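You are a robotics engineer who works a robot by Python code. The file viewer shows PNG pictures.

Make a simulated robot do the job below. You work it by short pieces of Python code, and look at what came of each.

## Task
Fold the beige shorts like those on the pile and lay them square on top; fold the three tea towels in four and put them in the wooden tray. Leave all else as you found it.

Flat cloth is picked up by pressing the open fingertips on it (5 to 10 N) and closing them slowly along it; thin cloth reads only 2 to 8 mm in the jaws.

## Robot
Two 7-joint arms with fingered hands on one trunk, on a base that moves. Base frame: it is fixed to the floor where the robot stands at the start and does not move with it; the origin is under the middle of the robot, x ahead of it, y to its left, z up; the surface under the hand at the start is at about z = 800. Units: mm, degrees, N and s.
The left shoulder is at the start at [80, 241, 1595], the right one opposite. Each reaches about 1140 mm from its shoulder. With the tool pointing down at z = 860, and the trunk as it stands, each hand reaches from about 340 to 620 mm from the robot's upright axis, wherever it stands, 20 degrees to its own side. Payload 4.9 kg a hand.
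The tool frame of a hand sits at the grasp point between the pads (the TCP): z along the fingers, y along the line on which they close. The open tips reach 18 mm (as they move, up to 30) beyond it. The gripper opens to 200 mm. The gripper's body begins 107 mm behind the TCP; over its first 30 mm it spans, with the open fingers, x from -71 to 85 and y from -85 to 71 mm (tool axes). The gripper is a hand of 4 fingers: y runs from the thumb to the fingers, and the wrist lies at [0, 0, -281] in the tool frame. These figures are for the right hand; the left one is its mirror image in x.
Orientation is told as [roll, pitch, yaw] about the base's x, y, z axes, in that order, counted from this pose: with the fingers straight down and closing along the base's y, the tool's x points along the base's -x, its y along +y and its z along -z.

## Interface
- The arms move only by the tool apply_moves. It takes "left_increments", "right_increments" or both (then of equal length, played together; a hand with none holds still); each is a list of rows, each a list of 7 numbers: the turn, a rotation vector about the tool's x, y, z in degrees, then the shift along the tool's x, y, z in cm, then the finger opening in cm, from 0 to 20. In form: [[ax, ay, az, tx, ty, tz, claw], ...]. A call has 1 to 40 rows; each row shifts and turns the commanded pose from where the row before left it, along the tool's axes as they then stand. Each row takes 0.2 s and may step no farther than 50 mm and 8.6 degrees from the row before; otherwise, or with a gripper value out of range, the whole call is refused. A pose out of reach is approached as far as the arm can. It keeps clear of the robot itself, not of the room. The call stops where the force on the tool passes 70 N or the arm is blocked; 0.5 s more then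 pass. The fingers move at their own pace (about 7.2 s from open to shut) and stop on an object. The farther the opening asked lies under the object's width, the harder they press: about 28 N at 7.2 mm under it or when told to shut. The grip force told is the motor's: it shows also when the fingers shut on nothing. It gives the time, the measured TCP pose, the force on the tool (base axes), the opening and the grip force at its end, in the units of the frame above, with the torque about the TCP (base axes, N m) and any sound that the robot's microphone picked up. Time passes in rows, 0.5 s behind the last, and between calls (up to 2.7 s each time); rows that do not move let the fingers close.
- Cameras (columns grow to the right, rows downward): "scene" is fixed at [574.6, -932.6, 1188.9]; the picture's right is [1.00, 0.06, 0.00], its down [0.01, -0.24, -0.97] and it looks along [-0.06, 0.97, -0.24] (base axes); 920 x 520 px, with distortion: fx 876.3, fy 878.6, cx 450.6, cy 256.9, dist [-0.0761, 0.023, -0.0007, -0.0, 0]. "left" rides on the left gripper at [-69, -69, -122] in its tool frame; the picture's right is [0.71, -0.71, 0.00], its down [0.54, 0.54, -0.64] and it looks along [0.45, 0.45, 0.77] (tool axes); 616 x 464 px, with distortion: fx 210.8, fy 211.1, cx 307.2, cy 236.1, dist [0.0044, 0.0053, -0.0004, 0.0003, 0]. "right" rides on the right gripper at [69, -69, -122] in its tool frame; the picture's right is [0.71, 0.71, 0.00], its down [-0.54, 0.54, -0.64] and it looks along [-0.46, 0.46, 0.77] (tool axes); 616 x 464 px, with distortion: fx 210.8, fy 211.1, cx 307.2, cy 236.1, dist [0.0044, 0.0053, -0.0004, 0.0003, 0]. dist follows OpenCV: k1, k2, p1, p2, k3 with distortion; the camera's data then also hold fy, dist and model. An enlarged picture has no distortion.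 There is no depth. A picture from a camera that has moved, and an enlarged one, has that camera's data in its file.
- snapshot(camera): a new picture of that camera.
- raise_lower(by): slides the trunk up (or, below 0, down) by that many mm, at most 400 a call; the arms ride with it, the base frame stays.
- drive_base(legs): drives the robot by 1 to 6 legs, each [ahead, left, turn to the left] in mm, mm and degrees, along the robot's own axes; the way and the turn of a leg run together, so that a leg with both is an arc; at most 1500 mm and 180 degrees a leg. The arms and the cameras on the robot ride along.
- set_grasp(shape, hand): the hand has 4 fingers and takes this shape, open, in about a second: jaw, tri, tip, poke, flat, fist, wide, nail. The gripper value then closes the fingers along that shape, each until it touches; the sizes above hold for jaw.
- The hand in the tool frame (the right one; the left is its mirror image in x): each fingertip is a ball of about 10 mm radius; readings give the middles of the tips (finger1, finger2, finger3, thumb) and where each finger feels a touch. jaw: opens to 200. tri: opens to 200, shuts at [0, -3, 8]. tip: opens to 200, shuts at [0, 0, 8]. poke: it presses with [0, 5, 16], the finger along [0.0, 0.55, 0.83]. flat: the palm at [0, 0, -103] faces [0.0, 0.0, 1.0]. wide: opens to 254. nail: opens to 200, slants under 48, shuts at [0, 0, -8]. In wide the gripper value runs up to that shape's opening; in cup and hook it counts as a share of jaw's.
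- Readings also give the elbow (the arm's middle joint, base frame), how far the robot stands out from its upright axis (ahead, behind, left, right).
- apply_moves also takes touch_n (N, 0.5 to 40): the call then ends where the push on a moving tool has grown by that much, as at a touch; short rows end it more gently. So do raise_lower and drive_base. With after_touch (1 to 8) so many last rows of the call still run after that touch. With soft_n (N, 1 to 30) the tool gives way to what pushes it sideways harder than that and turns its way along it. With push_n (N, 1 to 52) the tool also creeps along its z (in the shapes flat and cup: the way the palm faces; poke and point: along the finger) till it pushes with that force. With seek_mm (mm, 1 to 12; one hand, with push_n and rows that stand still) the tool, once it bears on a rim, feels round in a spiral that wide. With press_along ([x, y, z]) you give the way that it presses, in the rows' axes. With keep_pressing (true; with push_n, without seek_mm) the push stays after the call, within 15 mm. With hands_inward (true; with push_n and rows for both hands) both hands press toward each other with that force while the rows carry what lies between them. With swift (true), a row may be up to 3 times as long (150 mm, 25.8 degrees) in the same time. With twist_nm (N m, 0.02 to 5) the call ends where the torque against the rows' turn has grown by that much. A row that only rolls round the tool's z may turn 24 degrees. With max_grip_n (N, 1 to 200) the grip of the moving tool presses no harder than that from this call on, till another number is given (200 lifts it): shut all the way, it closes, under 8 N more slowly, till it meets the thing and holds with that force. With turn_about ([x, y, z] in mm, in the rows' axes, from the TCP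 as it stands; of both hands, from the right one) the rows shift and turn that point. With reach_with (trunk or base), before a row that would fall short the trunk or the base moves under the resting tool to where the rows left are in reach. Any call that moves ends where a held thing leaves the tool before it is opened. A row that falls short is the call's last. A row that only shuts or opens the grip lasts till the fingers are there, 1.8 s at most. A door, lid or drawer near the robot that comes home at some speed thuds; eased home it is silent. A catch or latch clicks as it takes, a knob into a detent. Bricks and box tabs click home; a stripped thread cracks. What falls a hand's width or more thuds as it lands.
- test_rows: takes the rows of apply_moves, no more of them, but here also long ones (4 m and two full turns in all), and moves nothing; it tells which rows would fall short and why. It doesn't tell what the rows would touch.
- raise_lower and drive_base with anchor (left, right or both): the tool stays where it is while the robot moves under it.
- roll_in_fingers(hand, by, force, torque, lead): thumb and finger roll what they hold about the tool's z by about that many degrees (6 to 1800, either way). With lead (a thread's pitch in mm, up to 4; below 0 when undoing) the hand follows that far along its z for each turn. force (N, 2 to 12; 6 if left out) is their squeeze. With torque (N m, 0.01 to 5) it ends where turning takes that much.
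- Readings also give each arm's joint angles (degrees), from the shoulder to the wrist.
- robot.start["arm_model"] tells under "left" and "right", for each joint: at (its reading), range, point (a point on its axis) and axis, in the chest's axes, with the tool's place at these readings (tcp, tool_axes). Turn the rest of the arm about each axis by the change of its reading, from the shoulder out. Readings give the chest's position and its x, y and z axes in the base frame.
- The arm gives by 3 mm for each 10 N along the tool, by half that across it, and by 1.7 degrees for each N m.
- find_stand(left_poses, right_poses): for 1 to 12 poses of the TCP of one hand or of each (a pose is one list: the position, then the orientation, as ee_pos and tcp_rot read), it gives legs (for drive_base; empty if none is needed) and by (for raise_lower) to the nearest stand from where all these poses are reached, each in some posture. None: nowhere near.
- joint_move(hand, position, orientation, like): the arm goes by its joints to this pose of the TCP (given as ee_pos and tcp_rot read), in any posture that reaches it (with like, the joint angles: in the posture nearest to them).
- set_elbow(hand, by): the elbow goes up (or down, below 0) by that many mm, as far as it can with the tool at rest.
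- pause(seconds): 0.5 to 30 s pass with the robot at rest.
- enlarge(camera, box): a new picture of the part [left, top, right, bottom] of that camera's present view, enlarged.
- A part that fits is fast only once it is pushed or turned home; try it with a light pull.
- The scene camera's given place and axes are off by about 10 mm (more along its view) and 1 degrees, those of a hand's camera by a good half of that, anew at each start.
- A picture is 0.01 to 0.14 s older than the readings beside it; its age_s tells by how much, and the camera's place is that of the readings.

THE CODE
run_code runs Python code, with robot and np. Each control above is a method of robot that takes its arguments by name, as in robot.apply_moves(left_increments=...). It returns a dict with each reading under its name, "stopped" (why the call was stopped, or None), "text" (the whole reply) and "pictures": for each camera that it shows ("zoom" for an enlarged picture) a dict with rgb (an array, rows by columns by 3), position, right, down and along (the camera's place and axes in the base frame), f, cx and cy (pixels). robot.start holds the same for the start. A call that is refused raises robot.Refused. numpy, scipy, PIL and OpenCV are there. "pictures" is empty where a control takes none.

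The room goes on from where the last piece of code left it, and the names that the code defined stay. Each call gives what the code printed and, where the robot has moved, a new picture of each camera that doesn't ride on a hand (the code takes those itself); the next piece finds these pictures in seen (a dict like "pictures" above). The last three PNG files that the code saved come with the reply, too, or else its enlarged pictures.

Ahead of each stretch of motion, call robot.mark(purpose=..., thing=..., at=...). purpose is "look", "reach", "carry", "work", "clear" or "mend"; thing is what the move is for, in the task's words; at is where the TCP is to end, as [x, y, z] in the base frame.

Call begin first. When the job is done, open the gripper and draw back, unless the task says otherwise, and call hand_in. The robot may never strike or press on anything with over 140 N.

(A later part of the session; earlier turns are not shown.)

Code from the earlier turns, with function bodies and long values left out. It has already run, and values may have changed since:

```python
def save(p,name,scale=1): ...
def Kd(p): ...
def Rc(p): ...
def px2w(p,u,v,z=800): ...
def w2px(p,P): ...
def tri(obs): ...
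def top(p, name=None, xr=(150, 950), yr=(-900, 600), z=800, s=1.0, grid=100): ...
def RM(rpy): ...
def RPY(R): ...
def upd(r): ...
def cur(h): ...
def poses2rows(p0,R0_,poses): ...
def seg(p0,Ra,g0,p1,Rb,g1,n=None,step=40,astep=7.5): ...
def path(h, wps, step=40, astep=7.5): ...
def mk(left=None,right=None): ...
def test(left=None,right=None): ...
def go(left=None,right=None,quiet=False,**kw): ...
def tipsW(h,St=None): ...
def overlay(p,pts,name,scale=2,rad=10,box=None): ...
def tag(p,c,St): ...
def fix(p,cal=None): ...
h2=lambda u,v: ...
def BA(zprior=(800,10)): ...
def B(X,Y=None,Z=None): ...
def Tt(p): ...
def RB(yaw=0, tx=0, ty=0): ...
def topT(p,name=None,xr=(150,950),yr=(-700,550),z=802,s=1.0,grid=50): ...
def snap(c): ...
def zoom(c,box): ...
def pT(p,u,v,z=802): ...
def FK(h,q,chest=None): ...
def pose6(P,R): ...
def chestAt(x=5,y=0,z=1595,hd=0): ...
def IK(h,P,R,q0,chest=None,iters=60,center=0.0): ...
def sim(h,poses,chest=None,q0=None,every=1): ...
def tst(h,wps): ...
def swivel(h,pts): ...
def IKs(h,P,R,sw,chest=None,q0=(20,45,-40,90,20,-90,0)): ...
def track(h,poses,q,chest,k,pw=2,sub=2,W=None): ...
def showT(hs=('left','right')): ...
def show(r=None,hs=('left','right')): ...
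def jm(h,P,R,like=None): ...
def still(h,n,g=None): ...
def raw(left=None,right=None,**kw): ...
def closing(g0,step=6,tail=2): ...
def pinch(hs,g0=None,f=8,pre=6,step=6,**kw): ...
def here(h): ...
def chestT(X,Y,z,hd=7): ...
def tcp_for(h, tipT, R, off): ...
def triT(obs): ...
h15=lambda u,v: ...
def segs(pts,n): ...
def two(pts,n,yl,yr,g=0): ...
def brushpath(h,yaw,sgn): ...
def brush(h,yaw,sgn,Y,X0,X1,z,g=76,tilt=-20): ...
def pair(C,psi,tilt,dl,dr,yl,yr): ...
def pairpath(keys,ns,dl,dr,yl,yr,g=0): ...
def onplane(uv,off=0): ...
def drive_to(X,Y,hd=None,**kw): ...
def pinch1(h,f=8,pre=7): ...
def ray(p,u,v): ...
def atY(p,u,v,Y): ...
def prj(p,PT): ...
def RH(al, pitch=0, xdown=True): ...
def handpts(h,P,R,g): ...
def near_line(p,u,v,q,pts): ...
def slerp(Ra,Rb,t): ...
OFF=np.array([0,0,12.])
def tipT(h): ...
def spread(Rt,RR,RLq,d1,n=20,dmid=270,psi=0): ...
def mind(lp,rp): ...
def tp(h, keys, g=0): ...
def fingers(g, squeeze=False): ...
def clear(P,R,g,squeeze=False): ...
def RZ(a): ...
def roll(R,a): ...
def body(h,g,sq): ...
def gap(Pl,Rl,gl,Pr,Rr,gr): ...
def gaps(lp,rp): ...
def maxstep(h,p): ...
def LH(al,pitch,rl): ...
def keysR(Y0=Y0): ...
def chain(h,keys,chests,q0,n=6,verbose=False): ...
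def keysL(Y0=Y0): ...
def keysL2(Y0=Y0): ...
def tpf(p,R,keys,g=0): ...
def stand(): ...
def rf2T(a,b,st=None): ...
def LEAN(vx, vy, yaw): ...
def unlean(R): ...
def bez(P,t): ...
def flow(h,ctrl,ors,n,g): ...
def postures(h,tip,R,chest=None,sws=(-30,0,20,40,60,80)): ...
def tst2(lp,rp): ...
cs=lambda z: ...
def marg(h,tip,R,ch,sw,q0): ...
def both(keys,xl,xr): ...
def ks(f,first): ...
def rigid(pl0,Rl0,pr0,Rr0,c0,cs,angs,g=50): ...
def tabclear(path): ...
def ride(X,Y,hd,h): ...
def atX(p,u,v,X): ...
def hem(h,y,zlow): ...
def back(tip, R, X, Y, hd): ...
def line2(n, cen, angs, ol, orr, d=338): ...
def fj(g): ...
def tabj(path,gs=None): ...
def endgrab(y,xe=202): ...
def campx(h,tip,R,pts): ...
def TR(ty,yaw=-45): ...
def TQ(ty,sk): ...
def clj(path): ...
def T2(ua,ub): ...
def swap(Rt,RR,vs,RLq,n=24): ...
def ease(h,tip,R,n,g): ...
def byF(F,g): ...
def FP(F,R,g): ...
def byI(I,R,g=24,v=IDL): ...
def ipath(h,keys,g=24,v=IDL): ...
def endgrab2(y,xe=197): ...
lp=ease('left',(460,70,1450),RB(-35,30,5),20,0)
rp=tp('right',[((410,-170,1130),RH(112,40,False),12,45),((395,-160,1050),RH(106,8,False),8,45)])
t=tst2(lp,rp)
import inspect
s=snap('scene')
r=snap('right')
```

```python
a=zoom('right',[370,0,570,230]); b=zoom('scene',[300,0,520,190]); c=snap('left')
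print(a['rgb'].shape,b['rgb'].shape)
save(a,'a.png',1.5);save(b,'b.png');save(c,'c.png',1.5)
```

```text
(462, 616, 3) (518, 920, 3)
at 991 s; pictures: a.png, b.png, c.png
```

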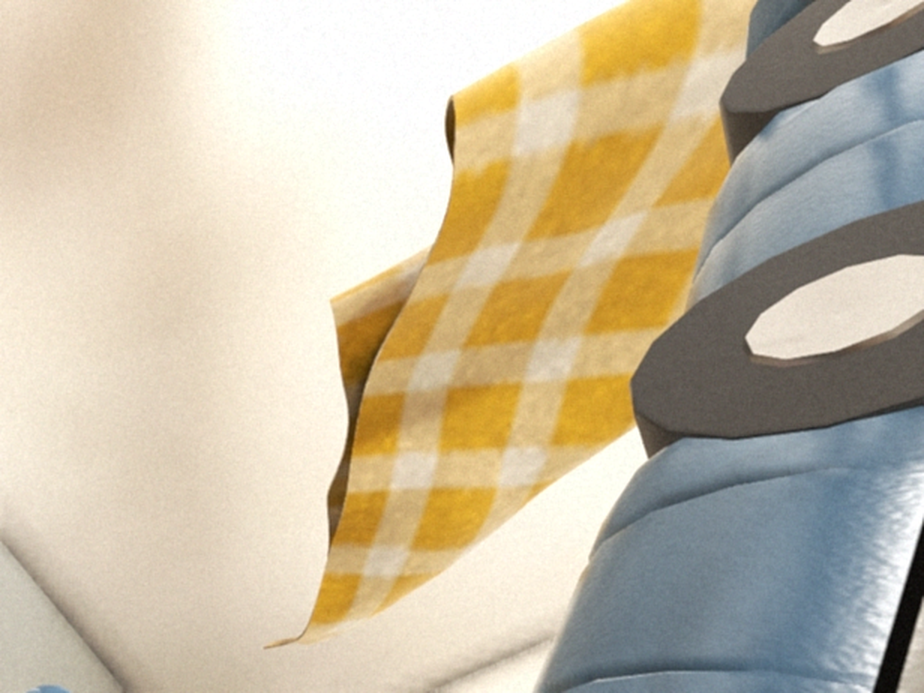

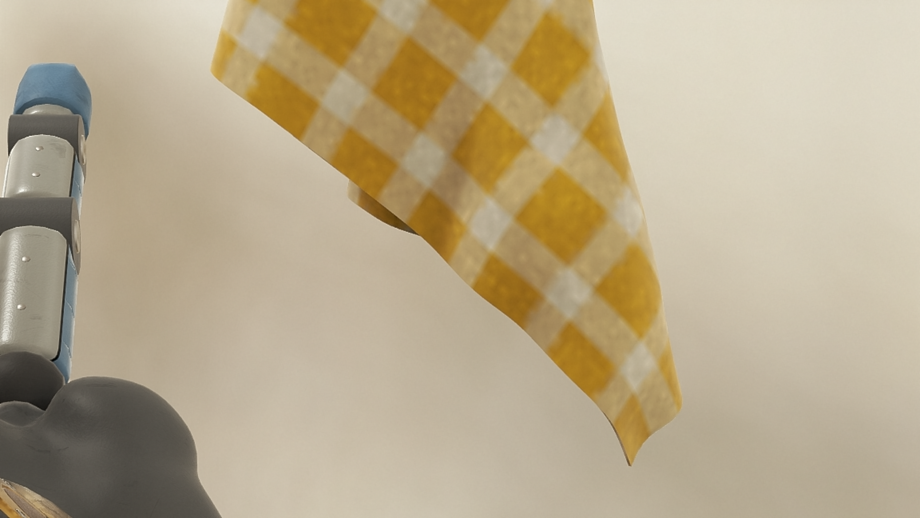

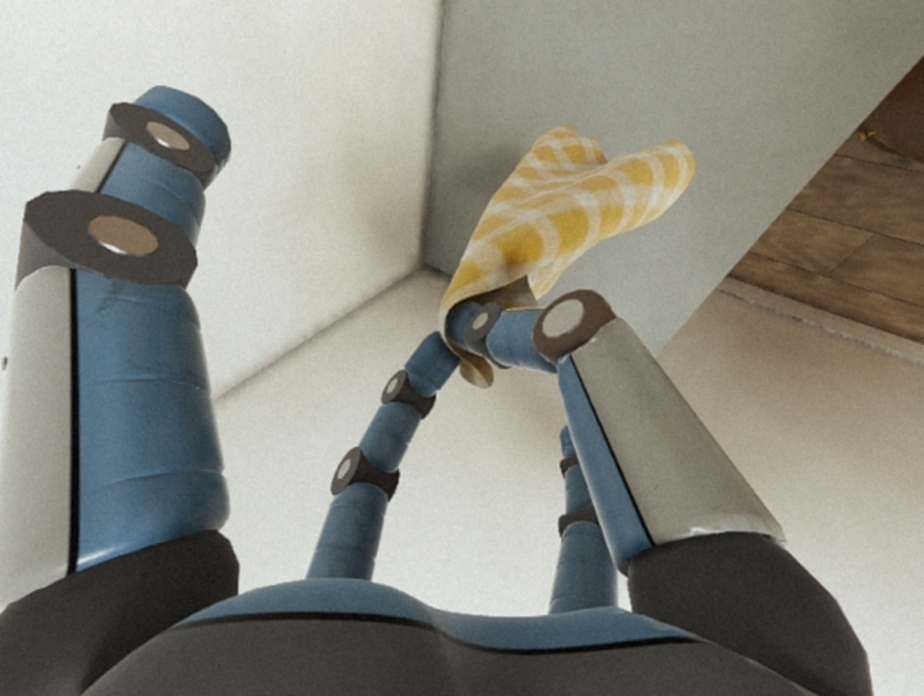

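```python
k=1/1.5; H=tipT('left'); print(H)
T2((265,647),(630,465))
T2((452,97),(211,72))
for ua,ub in [((547,122),(260,33)),((490,263),(343,96)),((436,370),(422,160)),((415,468),(488,222)),((387,562),(568,292)),((345,622),(635,370))]:
    T2(ua,ub)
print('2nd row')
for ua,ub in [((620,235),(400,15)),((553,360),(480,72)),((522,468),(555,140))]:
    T2(ua,ub)
T2((332,300),(348,190))
```

```text
[ 462.8   69.2 1449.1]
[ 535.   45. 1063.] [0.3 0.3] 394
[ 384.   19. 1210.] [1.1 1.1] 257
[ 407.    7. 1222.] [0.8 0.8] 242
[ 434.   19. 1200.] [0.8 0.8] 256
[ 459.   35. 1177.] [0.5 0.5] 274
[ 486.   25. 1155.] [0.5 0.5] 298
[ 516.   23. 1130.] [0.2 0.2] 327
[ 539.   35. 1101.] [1.1 1.1] 358
2nd row
[ 454.   23. 1230.] [2.6 2.6] 224
[ 481.   36. 1208.] [0.2 0.2] 244
[ 511.   28. 1184.] [0.6 0.6] 273
[ 417.   80. 1165.] [0.2 0.2] 288
at 991 s; pictures: none, as the robot has not moved
```

```python
RL=RZ(70)@cur('left')[1]
RR=RH(106,-6,False)
lp=ease('left',(412,-10,1450),RL,16,0)
rp=ease('right',(505,-80,1078),RR,16,42)
print(tst2(lp,rp),maxstep('left',lp),maxstep('right',rp),min(gaps(lp,rp)))
sim('left',lp,every=5); sim('right',rp+tp('right',[((466,55,1093),RR,1)]),every=5)
```

```text
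['every row is in reach'] (9, np.float64(6.8)) (13, np.float64(1.4)) 241
left [ 456.   67. 1460.] err 0 0 q [  7.  64. -68. 105.  45. -95.  91.] elbT [   7.  265. 1539.]
left [ 442.   42. 1460.] err 0 0 q [  -0.   64.  -68.  105.   37. -107.  113.] elbT [  42.  228. 1537.]
left [ 421.    2. 1460.] err 0 0 q [  -8.   81.  -83.   97.   54. -113.  160.] elbT [ 105.  200. 1651.]
left [ 411.  -16. 1460.] err 27 6 q [ -13.   84.  -85.   86.   61. -112.  166.] elbT [ 126.  170. 1675.]
right [ 401. -172. 1051.] err 0 0 q [ 105.   47. -132.   71.  154.  -63.  -45.] elbT [ 263. -621. 1393.]
right [ 433. -148. 1059.] err 0 0 q [  99.   44. -126.   63.  157.  -68.  -46.] elbT [ 282. -584. 1379.]
right [ 484. -110. 1071.] err 0 0 q [  84.   40. -114.   48.  162.  -79.  -47.] elbT [ 317. -511. 1365.]
right [ 508.  -91. 1077.] err 0 0 q [  74.   38. -103.   37.  162.  -85.  -47.] elbT [ 331. -462. 1359.]
right [ 469.   44. 1092.] err 0 0 q [  68.   34. -101.   48.  162.  -70.  -46.] elbT [ 322. -428. 1346.]
at 991 s; pictures: scene
```

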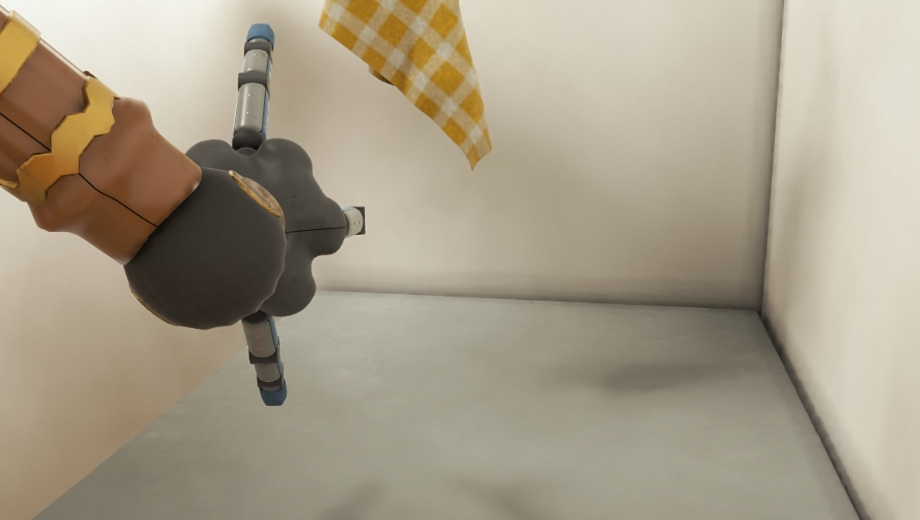

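```python
print(unlean(RL))
for R_ in [RB(35,16,19),RB(35,22,15),RB(33,25,20),RB(35,30,10)]:
    lp=ease('left',(415,-10,1450),R_,16,0)
    print(tst2(lp,rp),maxstep('left',lp)); sim('left',lp,every=50)
```

```text
(np.float64(5.478048526682285), np.float64(29.830403247418), np.float64(34.80340837834095))
['every row is in reach'] (9, np.float64(6.7))
left [ 456.   67. 1460.] err 0 0 q [  7.  64. -68. 105.  45. -95.  91.] elbT [   7.  265. 1538.]
left [ 412.  -14. 1461.] err 7 2 q [  -6.   71.  -73.  101.   48. -113.  170.] elbT [  84.  207. 1589.]
['every row is in reach'] (9, np.float64(6.7))
left [ 456.   67. 1460.] err 0 0 q [  7.  64. -68. 105.  45. -95.  91.] elbT [   7.  265. 1538.]
left [ 411.  -13. 1461.] err 0 0 q [  -4.   65.  -69.  107.   41. -113.  169.] elbT [  63.  209. 1546.]
['every row is in reach'] (9, np.float64(6.4))
left [ 456.   67. 1460.] err 0 0 q [  7.  64. -68. 105.  45. -95.  91.] elbT [   7.  265. 1538.]
left [ 410.  -14. 1460.] err 0 0 q [  -4.   67.  -74.  109.   38. -113.  170.] elbT [  67.  211. 1558.]
['every row is in reach'] (9, np.float64(6.7))
left [ 456.   67. 1460.] err 0 0 q [  7.  64. -68. 105.  45. -95.  91.] elbT [   6.  265. 1538.]
left [ 409.  -12. 1460.] err 0 0 q [  -5.   50.  -57.  114.   26. -113.  157.] elbT [  26.  169. 1452.]
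at 991 s; pictures: scene
```

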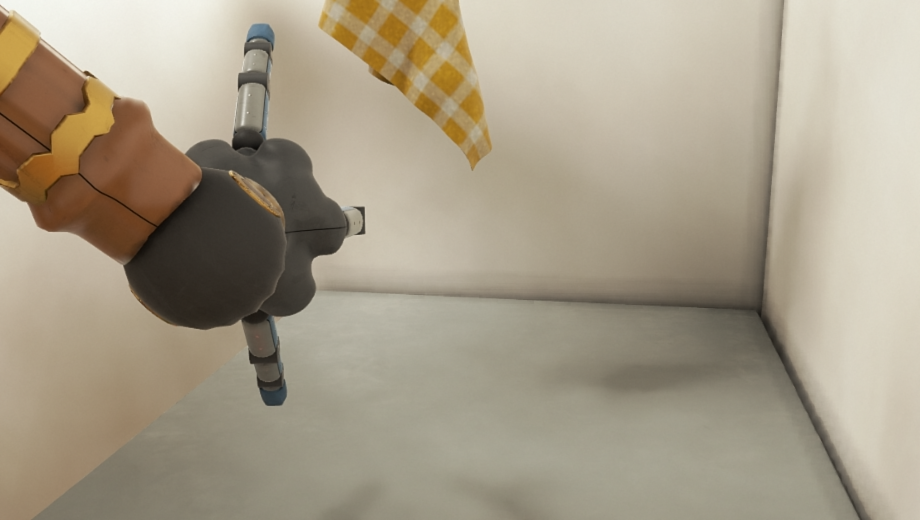

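```python
RL=RB(35,26,17); RR=RH(109,-6,False)
lp=ease('left',(415,-10,1450),RL,18,0)
rp=ease('right',(508,-78,1078),RR,18,42)
t=tst2(lp,rp);print(t)
if t==['every row is in reach']:
    robot.mark(purpose='reach',thing='lowest corner of the yellow tea towel',at=list(map(float,B(508,-78,1078))))
    go(lp,rp,quiet=True); upd(robot.pause(seconds=1.5)); showT()
    r=snap('right');save(r,'r.png',1.5)
```

```text
['every row is in reach']
t 997.5 stopped: None baseT [-149.8 -261.4] 45.9 chest z 1719.7
  left [ 410.1  -13.6 1460.8] [ -0.9 -31.   35.1] F [1.5, 0.2, -0.9] w 16.1 gf 28.1 elb [  53.  192. 1510.] q [  -5.   60.  -66.  111.   31. -116.  165.]
  right [ 511.4  -89.4 1076.4] [177.8  84.2 106.9] F [-4.5, -2.0, 1.8] w 41.2 gf 0.1 elb [ 316. -434. 1346.] q [ 70.  32. -80.  33. 140. -92. -42.]
at 998 s; pictures: scene, r.png
```

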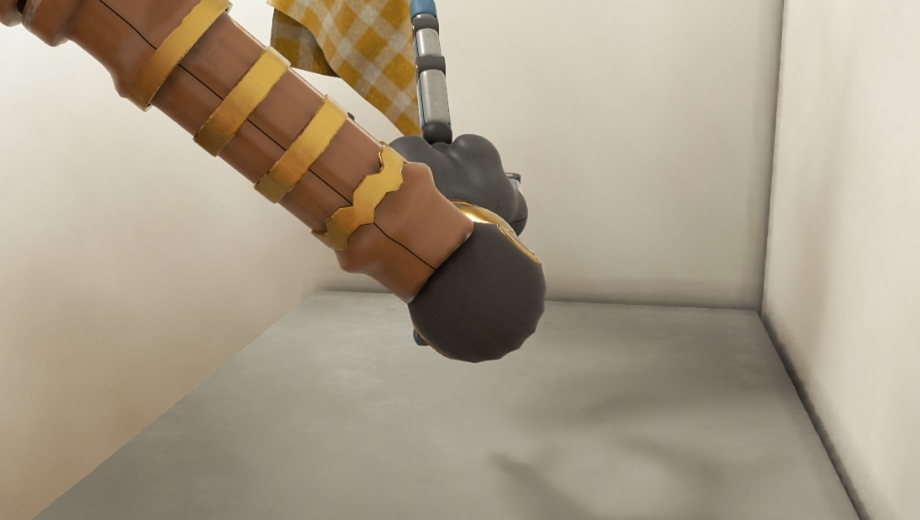

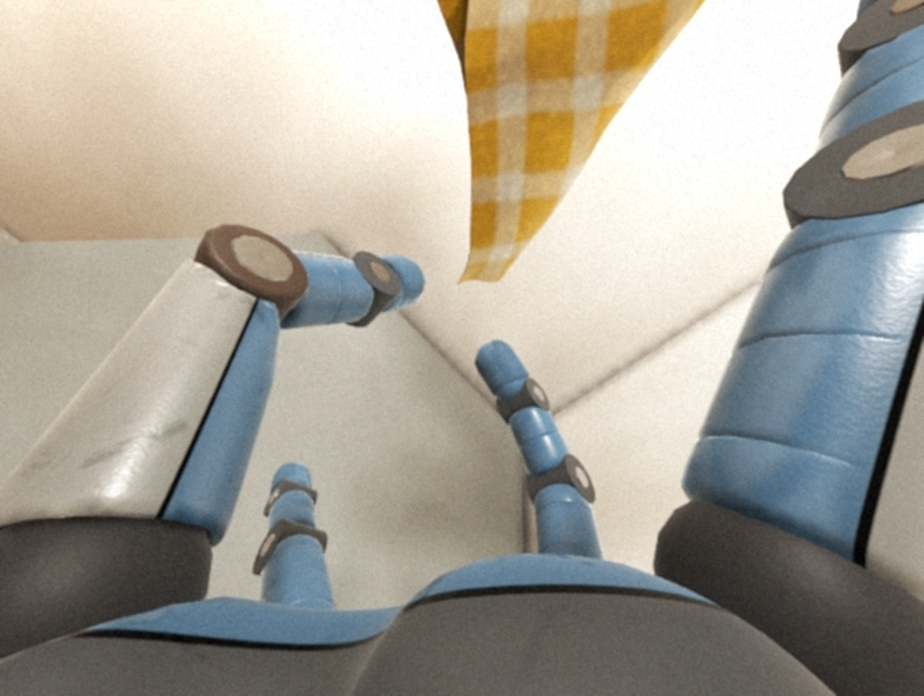

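```python
a=zoom('right',[240,0,480,200]); b=zoom('scene',[250,0,470,160]); c=snap('left')
save(a,'a.png',1.5);save(b,'b.png');save(c,'c.png',1.5)
H=tipT('left');print(H,Tt(a['position']),prj(c,(462,49,1063))*1.5)
```

```text
[ 415.3  -10.2 1450.5] [ 487.5 -232.9 1132.1] [505.3 257. ]
at 998 s; pictures: a.png, b.png, c.png
```

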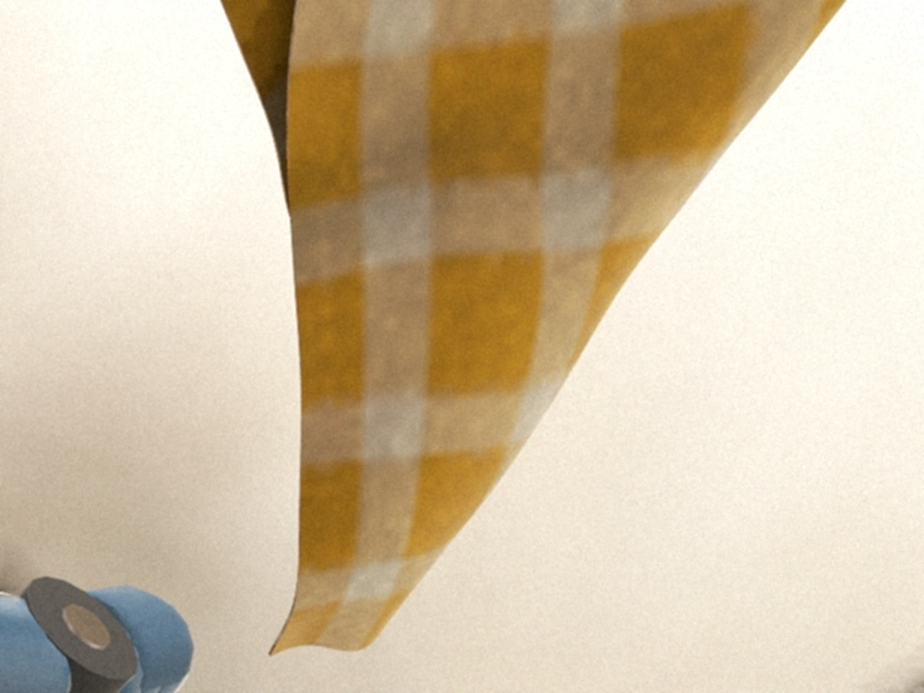

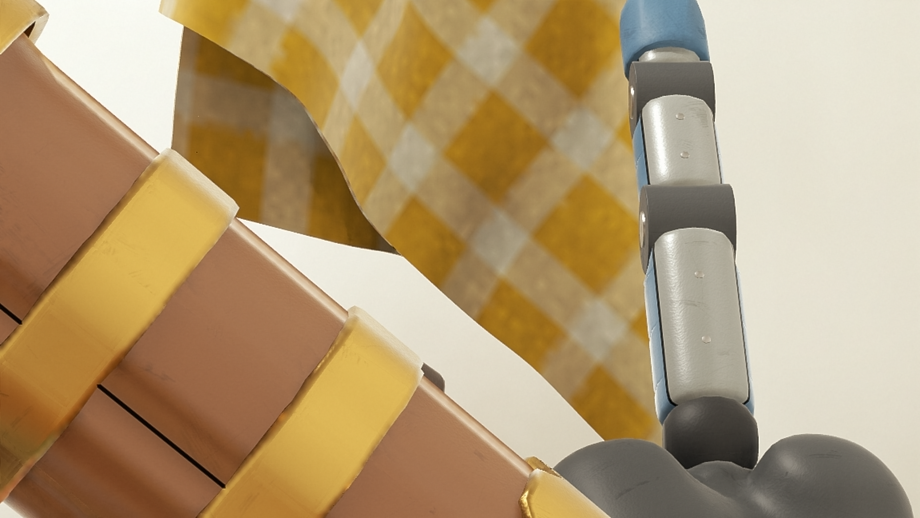

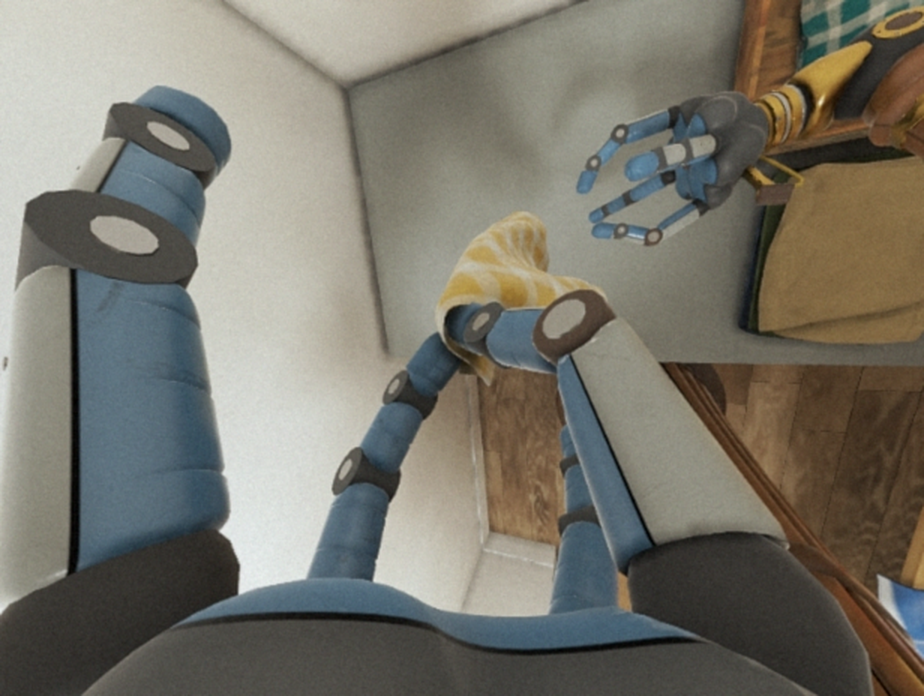

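```python
def onS(p,u,v,d,H_=None):
    H_=H if H_ is None else H_
    q=fix(p);o=Tt(q['position']);r=Tt(ray(q,u,v));r=r/np.linalg.norm(r)
    bb=r@(o-H_);cc=(o-H_)@(o-H_)-d*d;D=bb*bb-cc
    if D<0: return None
    return [(o+r*t).round() for t in(-bb-np.sqrt(D),-bb+np.sqrt(D))]
for ua,ub in [((392,425),(597,328)),((395,225),(500,240)),((397,30),(413,160)),((577,210),(575,135)),((585,10),(487,52))]:
    T2(ua,ub)
print(onS(a,372*k,580*k,358),onS(a,270*k,655*k,394))
for ua,ub in [((298,590),(640,475)),((302,435),(560,395)),((294,245),(465,310))]: T2(ua,ub)
c=zoom('left',[290,110,410,200]);save(c,'c.png',1.5)
```

```text
[ 477.  -16. 1137.] [0.3 0.3] 320
[ 449.  -22. 1163.] [0.8 0.8] 290
[ 423.  -18. 1186.] [0.2 0.2] 265
[ 473.  -19. 1193.] [0.7 0.7] 264
[ 445.   -9. 1217.] [1.1 1.1] 235
[array([ 498., -114., 1118.]), array([ 503.,   31., 1106.])] [array([ 495., -219., 1126.]), array([ 497.,   21., 1066.])]
[ 489.  -14. 1093.] [0.1 0.1] 365
[ 462.   -6. 1118.] [1.9 1.9] 336
[ 442.  -42. 1144.] [1.9 1.9] 309
at 998 s; pictures: c.png
```

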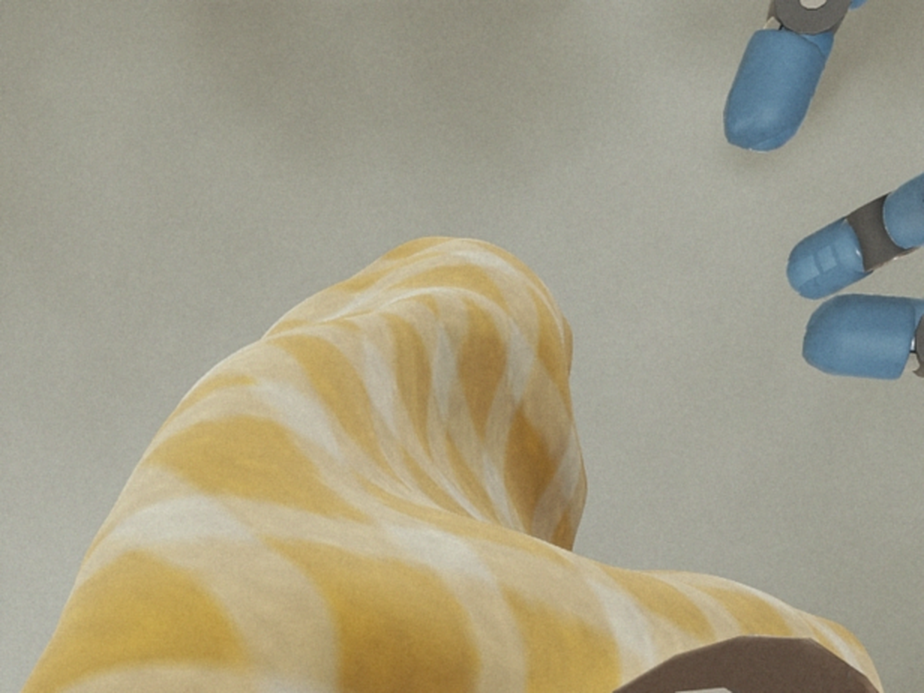

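```python
upd(robot.pause(seconds=1.5))
a=zoom('right',[240,0,480,200]); b=zoom('scene',[250,0,470,160])
save(a,'a.png',1.5);save(b,'b.png')
T=np.array((498,5,1095.))
for az in (100,90,80,70,60,50):
    R_=RH(az,-6,False);d=Tt(R_[:,2])
    rp=tp('right',[(T-70*d,R_,8,42),(T,R_,3,42)])
    print(az,tst2(None,rp)); sim('right',rp,every=50)
```

```text
100 ['every row is in reach']
right [ 512.  -88. 1078.] err 0 0 q [ 70.  32. -80.  33. 140. -91. -41.] elbT [ 317. -435. 1343.]
right [ 500.   -7. 1094.] err 0 0 q [ 79.  24. -83.  51. 136. -75. -35.] elbT [ 258. -442. 1313.]
90 ['every row is in reach']
right [ 510.  -88. 1078.] err 0 0 q [ 73.  31. -80.  36. 139. -89. -41.] elbT [ 306. -444. 1338.]
right [ 498.   -7. 1094.] err 0 0 q [  94.   26. -104.   61.  150.  -60.  -42.] elbT [ 233. -486. 1313.]
80 ['every row is in reach']
right [ 508.  -88. 1078.] err 0 0 q [ 76.  30. -81.  39. 138. -88. -40.] elbT [ 296. -451. 1334.]
right [ 496.   -7. 1094.] err 0 0 q [104.  -7. -61.  69.  96. -78. -27.] elbT [  91. -326. 1273.]
70 ['every row is in reach']
right [ 506.  -88. 1078.] err 0 0 q [ 79.  29. -82.  41. 137. -86. -39.] elbT [ 285. -457. 1329.]
right [ 494.   -6. 1094.] err 0 0 q [105. -18. -50.  74.  88. -78. -29.] elbT [  48. -260. 1286.]
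60 ['every row is in reach']
right [ 505.  -87. 1078.] err 0 0 q [ 81.  28. -83.  44. 136. -85. -38.] elbT [ 275. -462. 1325.]
right [ 492.   -5. 1094.] err 49 8 q [103.   9. -99.  55. 156. -56. -62.] elbT [ 149. -407. 1277.]
50 ['every row is in reach']
right [ 503.  -86. 1078.] err 0 0 q [ 84.  27. -84.  46. 135. -84. -38.] elbT [ 265. -465. 1321.]
right [ 490.   -4. 1094.] err 0 0 q [105. -32. -39.  80.  88. -69. -40.] elbT [  -9. -177. 1325.]
at 999 s; pictures: scene, a.png, b.png
```

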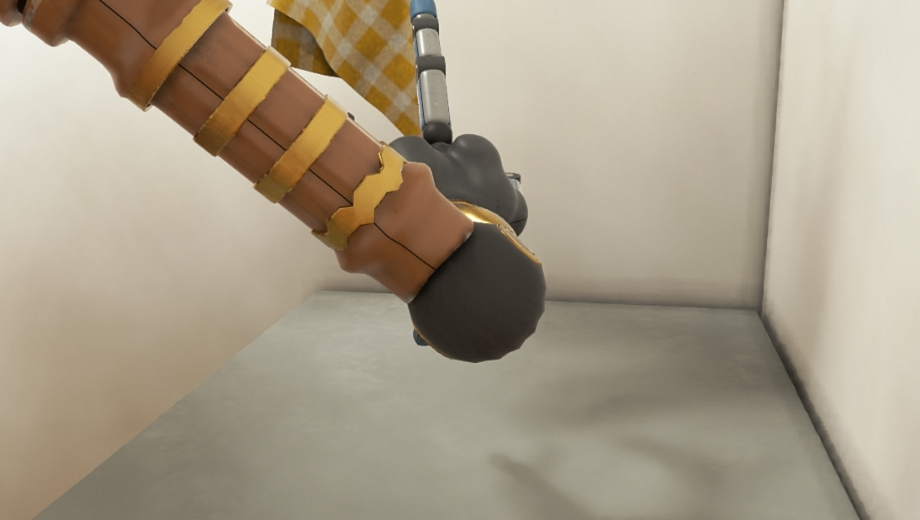

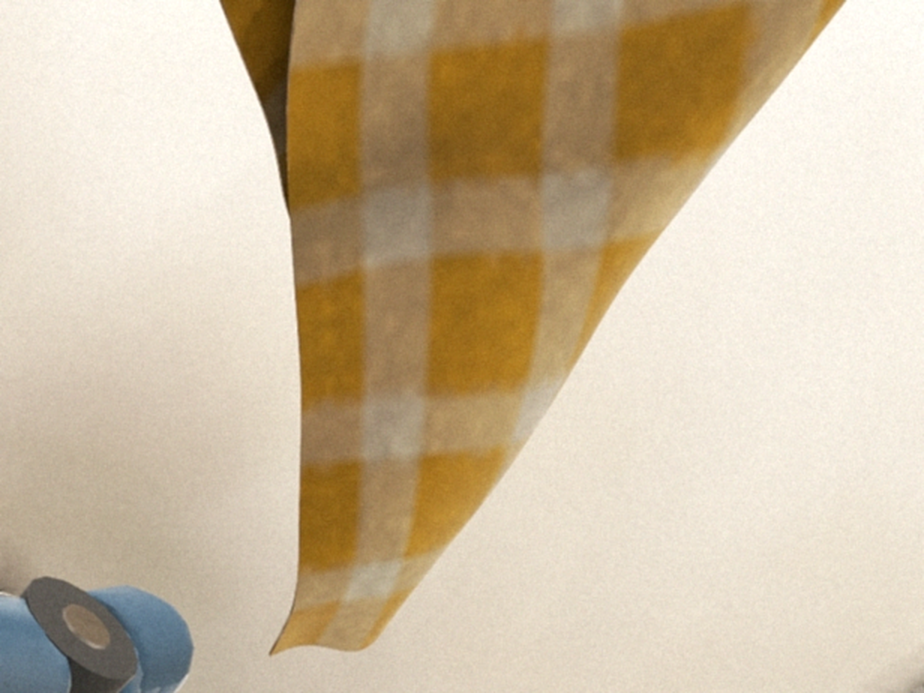

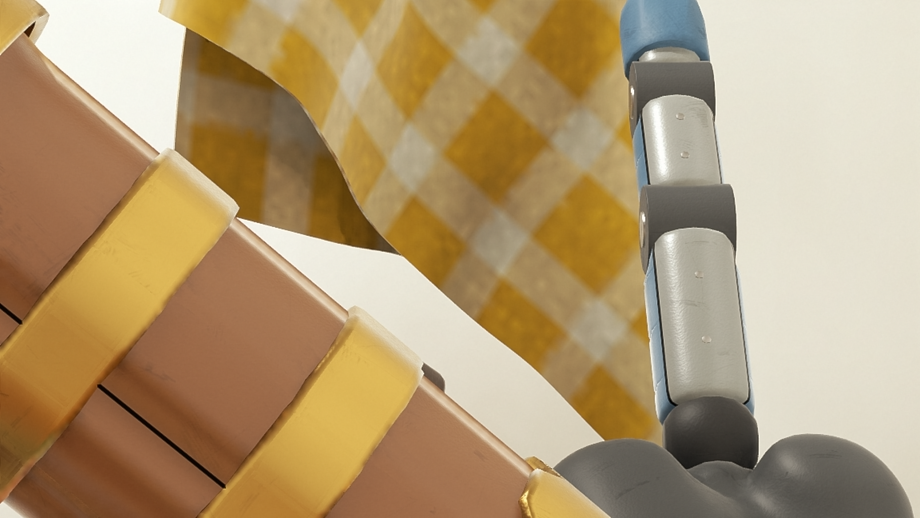

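```python
T=np.array((503,1,1099.)); RR=RH(58,-6,False); d=Tt(RR[:,2])
rp=ease('right',T-68*d,RR,14,42)
t=tst2(None,rp);print(t,maxstep('right',rp))
if t==['every row is in reach']:
    robot.mark(purpose='reach',thing='lowest corner of the yellow tea towel',at=list(map(float,B(T))))
    go(None,rp,quiet=True); showT()
    a=zoom('right',[240,40,480,280]); b=zoom('scene',[350,30,570,200])
    save(a,'a.png',1.5);save(b,'b.png')
    print(prj(a,T)*1.5,prj(b,T))
```

```text
['every row is in reach'] (6, np.float64(5.7))
t 1003.3 stopped: None baseT [-149.8 -261.4] 45.9 chest z 1719.3
  left [ 409.9  -13.5 1460.9] [ -0.9 -31.   35.1] F [-0.2, -0.7, -0.7] w 16.1 gf 28.5 elb [  54.  191. 1510.] q [  -6.   60.  -66.  111.   31. -116.  165.]
  right [ 460.6  -66.3 1091.8] [-179.7   83.9   58.1] F [-5.9, -0.7, 1.9] w 41.2 gf 0.2 elb [ -28. -252. 1299.] q [ 88. -25. -27.  83.  94. -74. -33.]
[297.8 388.8] [376.1 334. ]
at 1003 s; pictures: scene, a.png, b.png
```

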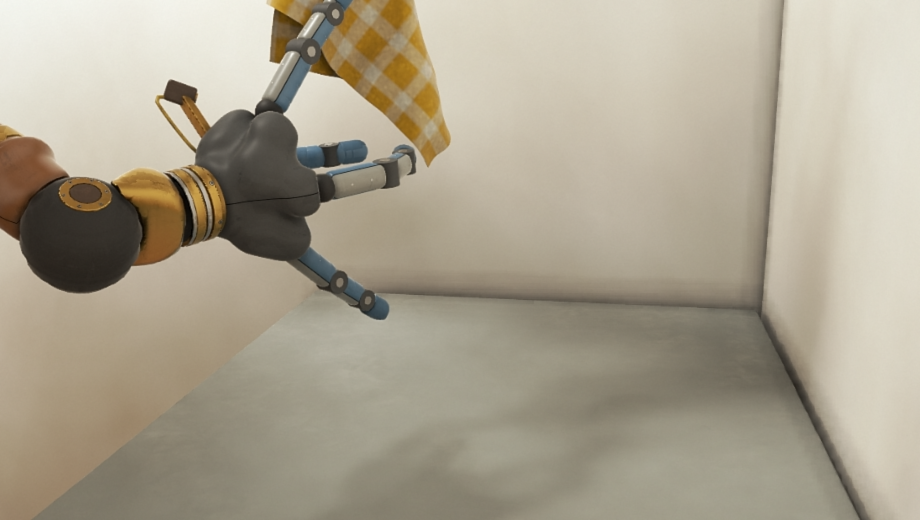

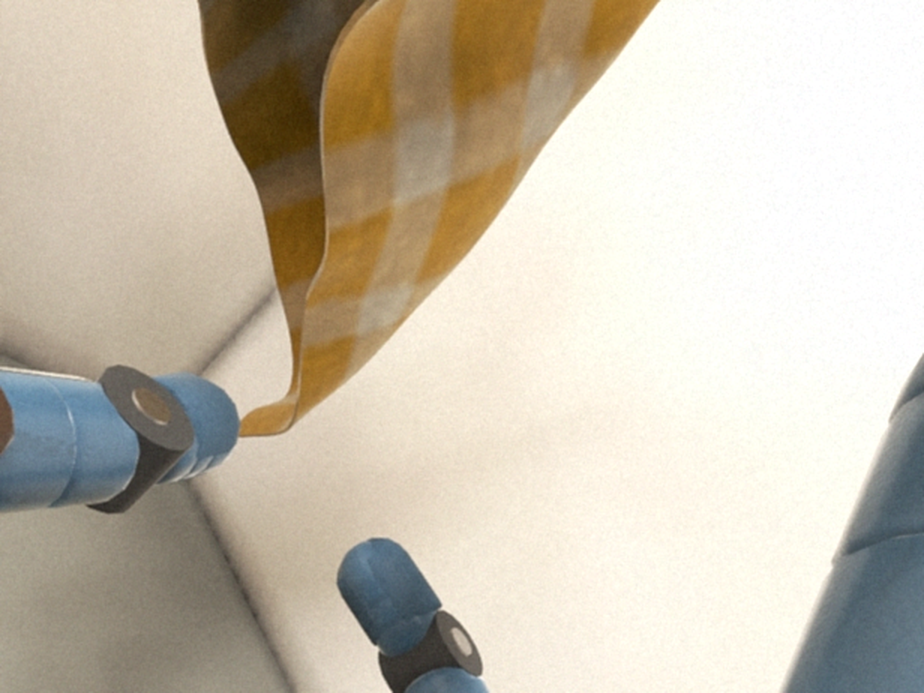

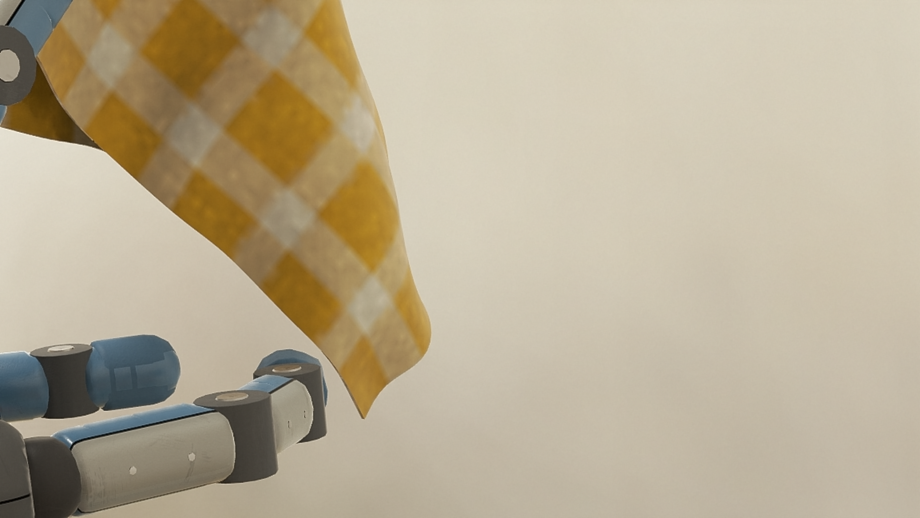

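```python
showT()
T2((385,310),(285,215)); T2((423,155),(192,135)); T2((240,432),(363,418))
print(near_line(b,370,305,a,[np.array((330,370))*k,np.array((290,410))*k,np.array((270,420))*k]))
print(near_line(b,430,335,a,[np.array((295,350))*k,np.array((290,400))*k,np.array((285,430))*k]))
print(near_line(b,322,352,a,[np.array((305,310))*k,np.array((300,390))*k,np.array((290,425))*k]))
P,R=cur('right');y=Tt(R[:,1])
for s_ in(-1,1): print(T+s_*31*y, prj(a,T+s_*31*y)*1.5, prj(b,T+s_*31*y))
```

```text
t 1003.3 stopped: None baseT [-149.8 -261.4] 45.9 chest z 1719.3
  left [ 409.9  -13.5 1460.9] [ -0.9 -31.   35.1] F [-0.2, -0.7, -0.7] w 16.1 gf 28.5 elb [  54.  191. 1510.] q [  -6.   60.  -66.  111.   31. -116.  165.]
  right [ 460.6  -66.3 1091.8] [-179.7   83.9   58.1] F [-5.9, -0.7, 1.9] w 41.2 gf 0.2 elb [ -28. -252. 1299.] q [ 88. -25. -27.  83.  94. -74. -33.]
[ 479.  -22. 1138.] [0.4 0.4] 319
[ 451.  -25. 1163.] [0.6 0.6] 290
[ 498.    2. 1073.] [1.4 1.4] 387
(np.float64(0.10722429999163154), array([ 502.,   -4., 1109.]))
(np.float64(0.06904312524624737), array([ 517.,   21., 1097.]))
(np.float64(0.02798020005647901), array([ 489.,  -18., 1095.]))
[ 476.8   17.5 1099. ] [227.5 322.6] [308.6 327.8]
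[ 529.2  -15.5 1099. ] [359.  446.4] [447.  340.5]
at 1003 s; pictures: none, as the robot has not moved
```

```python
T=np.array((503.5,1,1099.))
rp=ease('right',T,RR,6,42)+[(B(T)-RR@OFF,RR,g) for g in (36,30,24,18,12,6,0,0,0)]
t=tst2(None,rp);print(t)
if t==['every row is in reach']:
    robot.mark(purpose='reach',thing='lowest corner of the yellow tea towel',at=list(map(float,B(T))))
    go(None,rp,quiet=True); showT()
    a=zoom('right',[220,100,460,300]); b=zoom('scene',[350,30,570,200])
    save(a,'a.png',1.5);save(b,'b.png')
```

```text
['every row is in reach']
t 1009.4 stopped: None baseT [-149.8 -261.4] 45.9 chest z 1719.7
  left [ 410.   -13.6 1460.8] [ -0.9 -31.   35.1] F [-0.6, -0.8, -0.8] w 16.1 gf 27.8 elb [  54.  191. 1510.] q [  -6.   60.  -66.  111.   31. -116.  165.]
  right [ 497.2   -8.9 1097. ] [-178.6   83.9   59.3] F [-7.6, -0.3, 2.5] w 12.8 gf 27.6 elb [  -5. -270. 1290.] q [ 87. -21. -38.  79.  99. -63. -34.]
at 1009 s; pictures: scene, a.png, b.png
```

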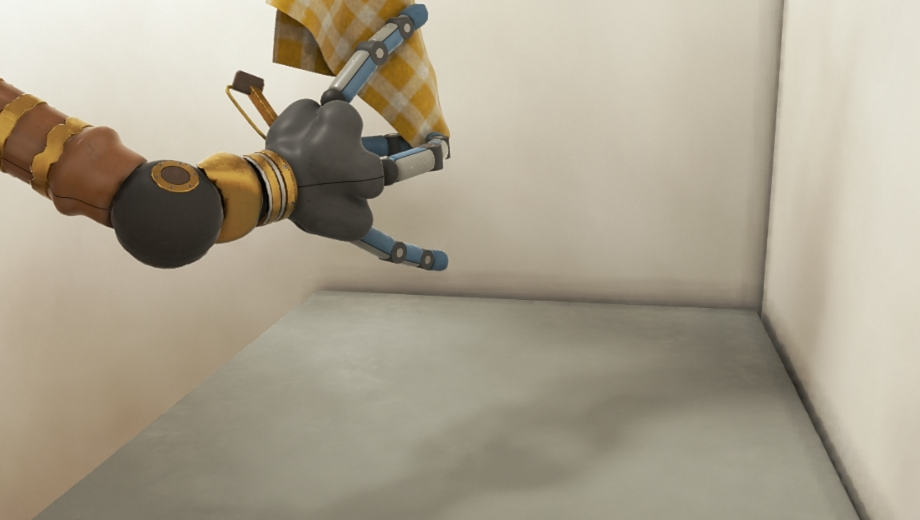

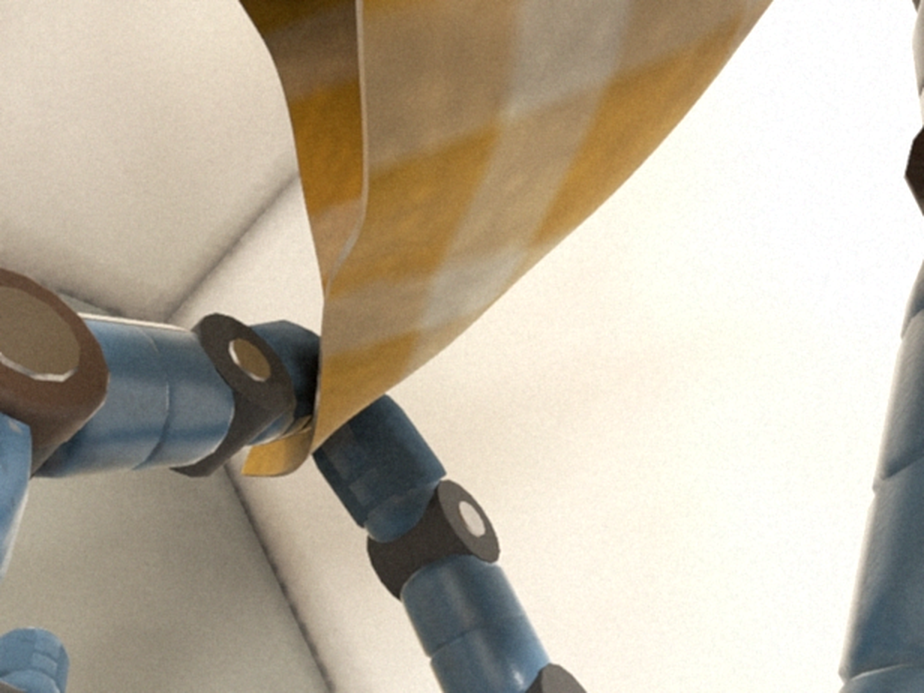

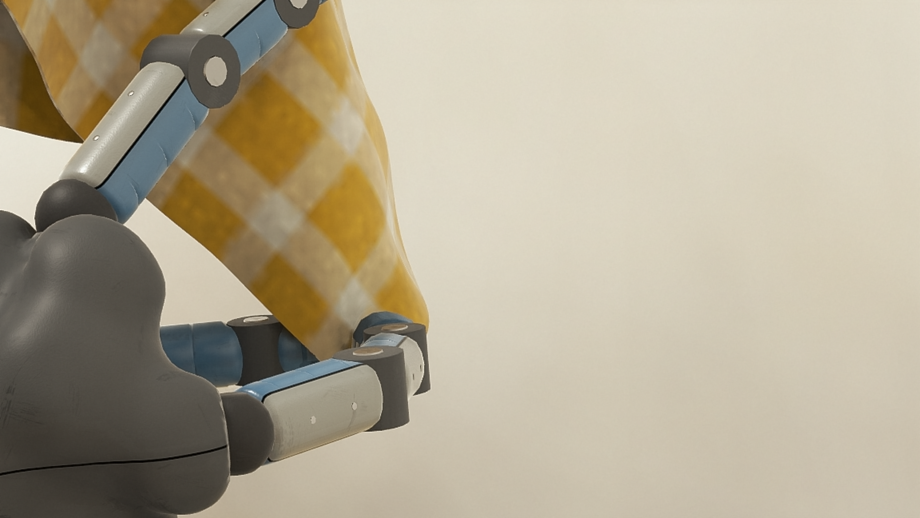

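```python
lp,rp=swap([(560,40,1150),(540,50,1385)],RB(0,0,62),[(-270,90,70),(-190,80,-180)],RH(0,40),22)
print(tst2(lp,rp),maxstep('left',lp),maxstep('right',rp),gaps(lp,rp))
sim('left',lp,every=4);sim('right',rp,every=4)
```

```text
['every row is in reach'] (29, np.float64(1.8)) (22, np.float64(4.8)) [190, 166, 141, 126, 126, 127, 128, 130, 132, 135, 129, 119, 110, 102, 96, 91, 88, 87, 88, 90, 92, 95]
left [ 400.   -1. 1437.] err 0 0 q [  -2.   58.  -69.  113.   29. -112.  163.] elbT [  32.  205. 1492.]
left [ 362.   43. 1365.] err 0 0 q [  14.   50.  -81.  120.   23. -102.  155.] elbT [ -61.  244. 1439.]
left [ 306.   87. 1328.] err 0 0 q [ 34.  47. -94. 128.  19. -91. 147.] elbT [-171.  273. 1411.]
left [ 277.  120. 1269.] err 0 0 q [  50.   47. -108.  128.   15.  -74.  140.] elbT [-262.  285. 1407.]
left [ 289.  135. 1221.] err 0 0 q [  53.   49. -114.  122.   14.  -59.  135.] elbT [-286.  289. 1412.]
left [ 328.  133. 1208.] err 0 0 q [  49.   50. -113.  115.   15.  -49.  131.] elbT [-262.  297. 1420.]
left [ 340.  130. 1212.] err 0 0 q [  48.   51. -112.  114.   16.  -47.  130.] elbT [-253.  300. 1424.]
right [ 503.   -6. 1102.] err 0 0 q [ 87. -18. -40.  79.  98. -63. -36.] elbT [   9. -279. 1286.]
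right [ 521.    6. 1130.] err 0 0 q [ 84. -12. -44.  81.  94. -65. -43.] elbT [  45. -311. 1276.]
right [ 534.   16. 1172.] err 0 0 q [ 81.  -6. -46.  87.  87. -67. -46.] elbT [  77. -336. 1272.]
right [ 542.   25. 1225.] err 0 0 q [ 79.  -1. -48.  95.  79. -70. -46.] elbT [ 111. -358. 1272.]
right [ 545.   32. 1291.] err 0 0 q [ 76.   6. -50. 105.  71. -74. -45.] elbT [ 159. -383. 1278.]
right [ 542.   38. 1369.] err 0 0 q [ 73.  17. -53. 113.  66. -79. -41.] elbT [ 230. -412. 1300.]
right [ 540.   39. 1391.] err 0 0 q [ 71.  20. -53. 116.  65. -80. -40.] elbT [ 253. -419. 1309.]
at 1009 s; pictures: scene
```

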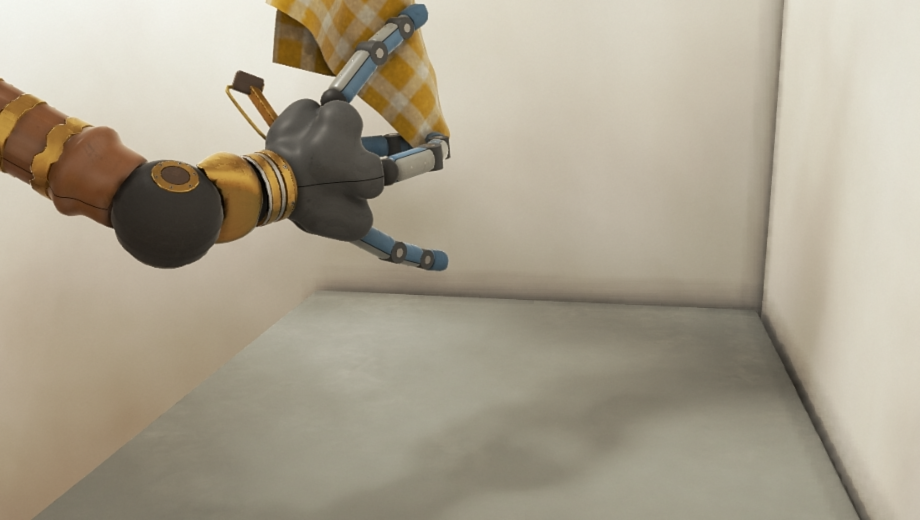

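```python
robot.mark(purpose='carry',thing='yellow tea towel, raised by its corner',at=list(map(float,B(540,50,1385))))
go(lp,rp,quiet=True); showT()
save(snap('right'),'r.png',1.5); save(snap('left'),'l.png',1.5)
```

```text
t 1014.3 stopped: None baseT [-149.8 -261.4] 45.9 chest z 1718.5
  left [ 340.9  129.7 1211.2] [ -0.4 -49.9   0.9] F [-0.3, -1.2, -1.2] w 16.1 gf 27.8 elb [-253.  301. 1424.] q [  48.   51. -112.  115.   15.  -48.  132.]
  right [ 541.2   40.4 1391.4] [61.8  0.   0.1] F [-3.6, -1.4, 0.7] w 12.8 gf 28.4 elb [ 251. -416. 1307.] q [ 70.  20. -52. 116.  64. -82. -40.]
at 1015 s; pictures: scene, r.png, l.png
```

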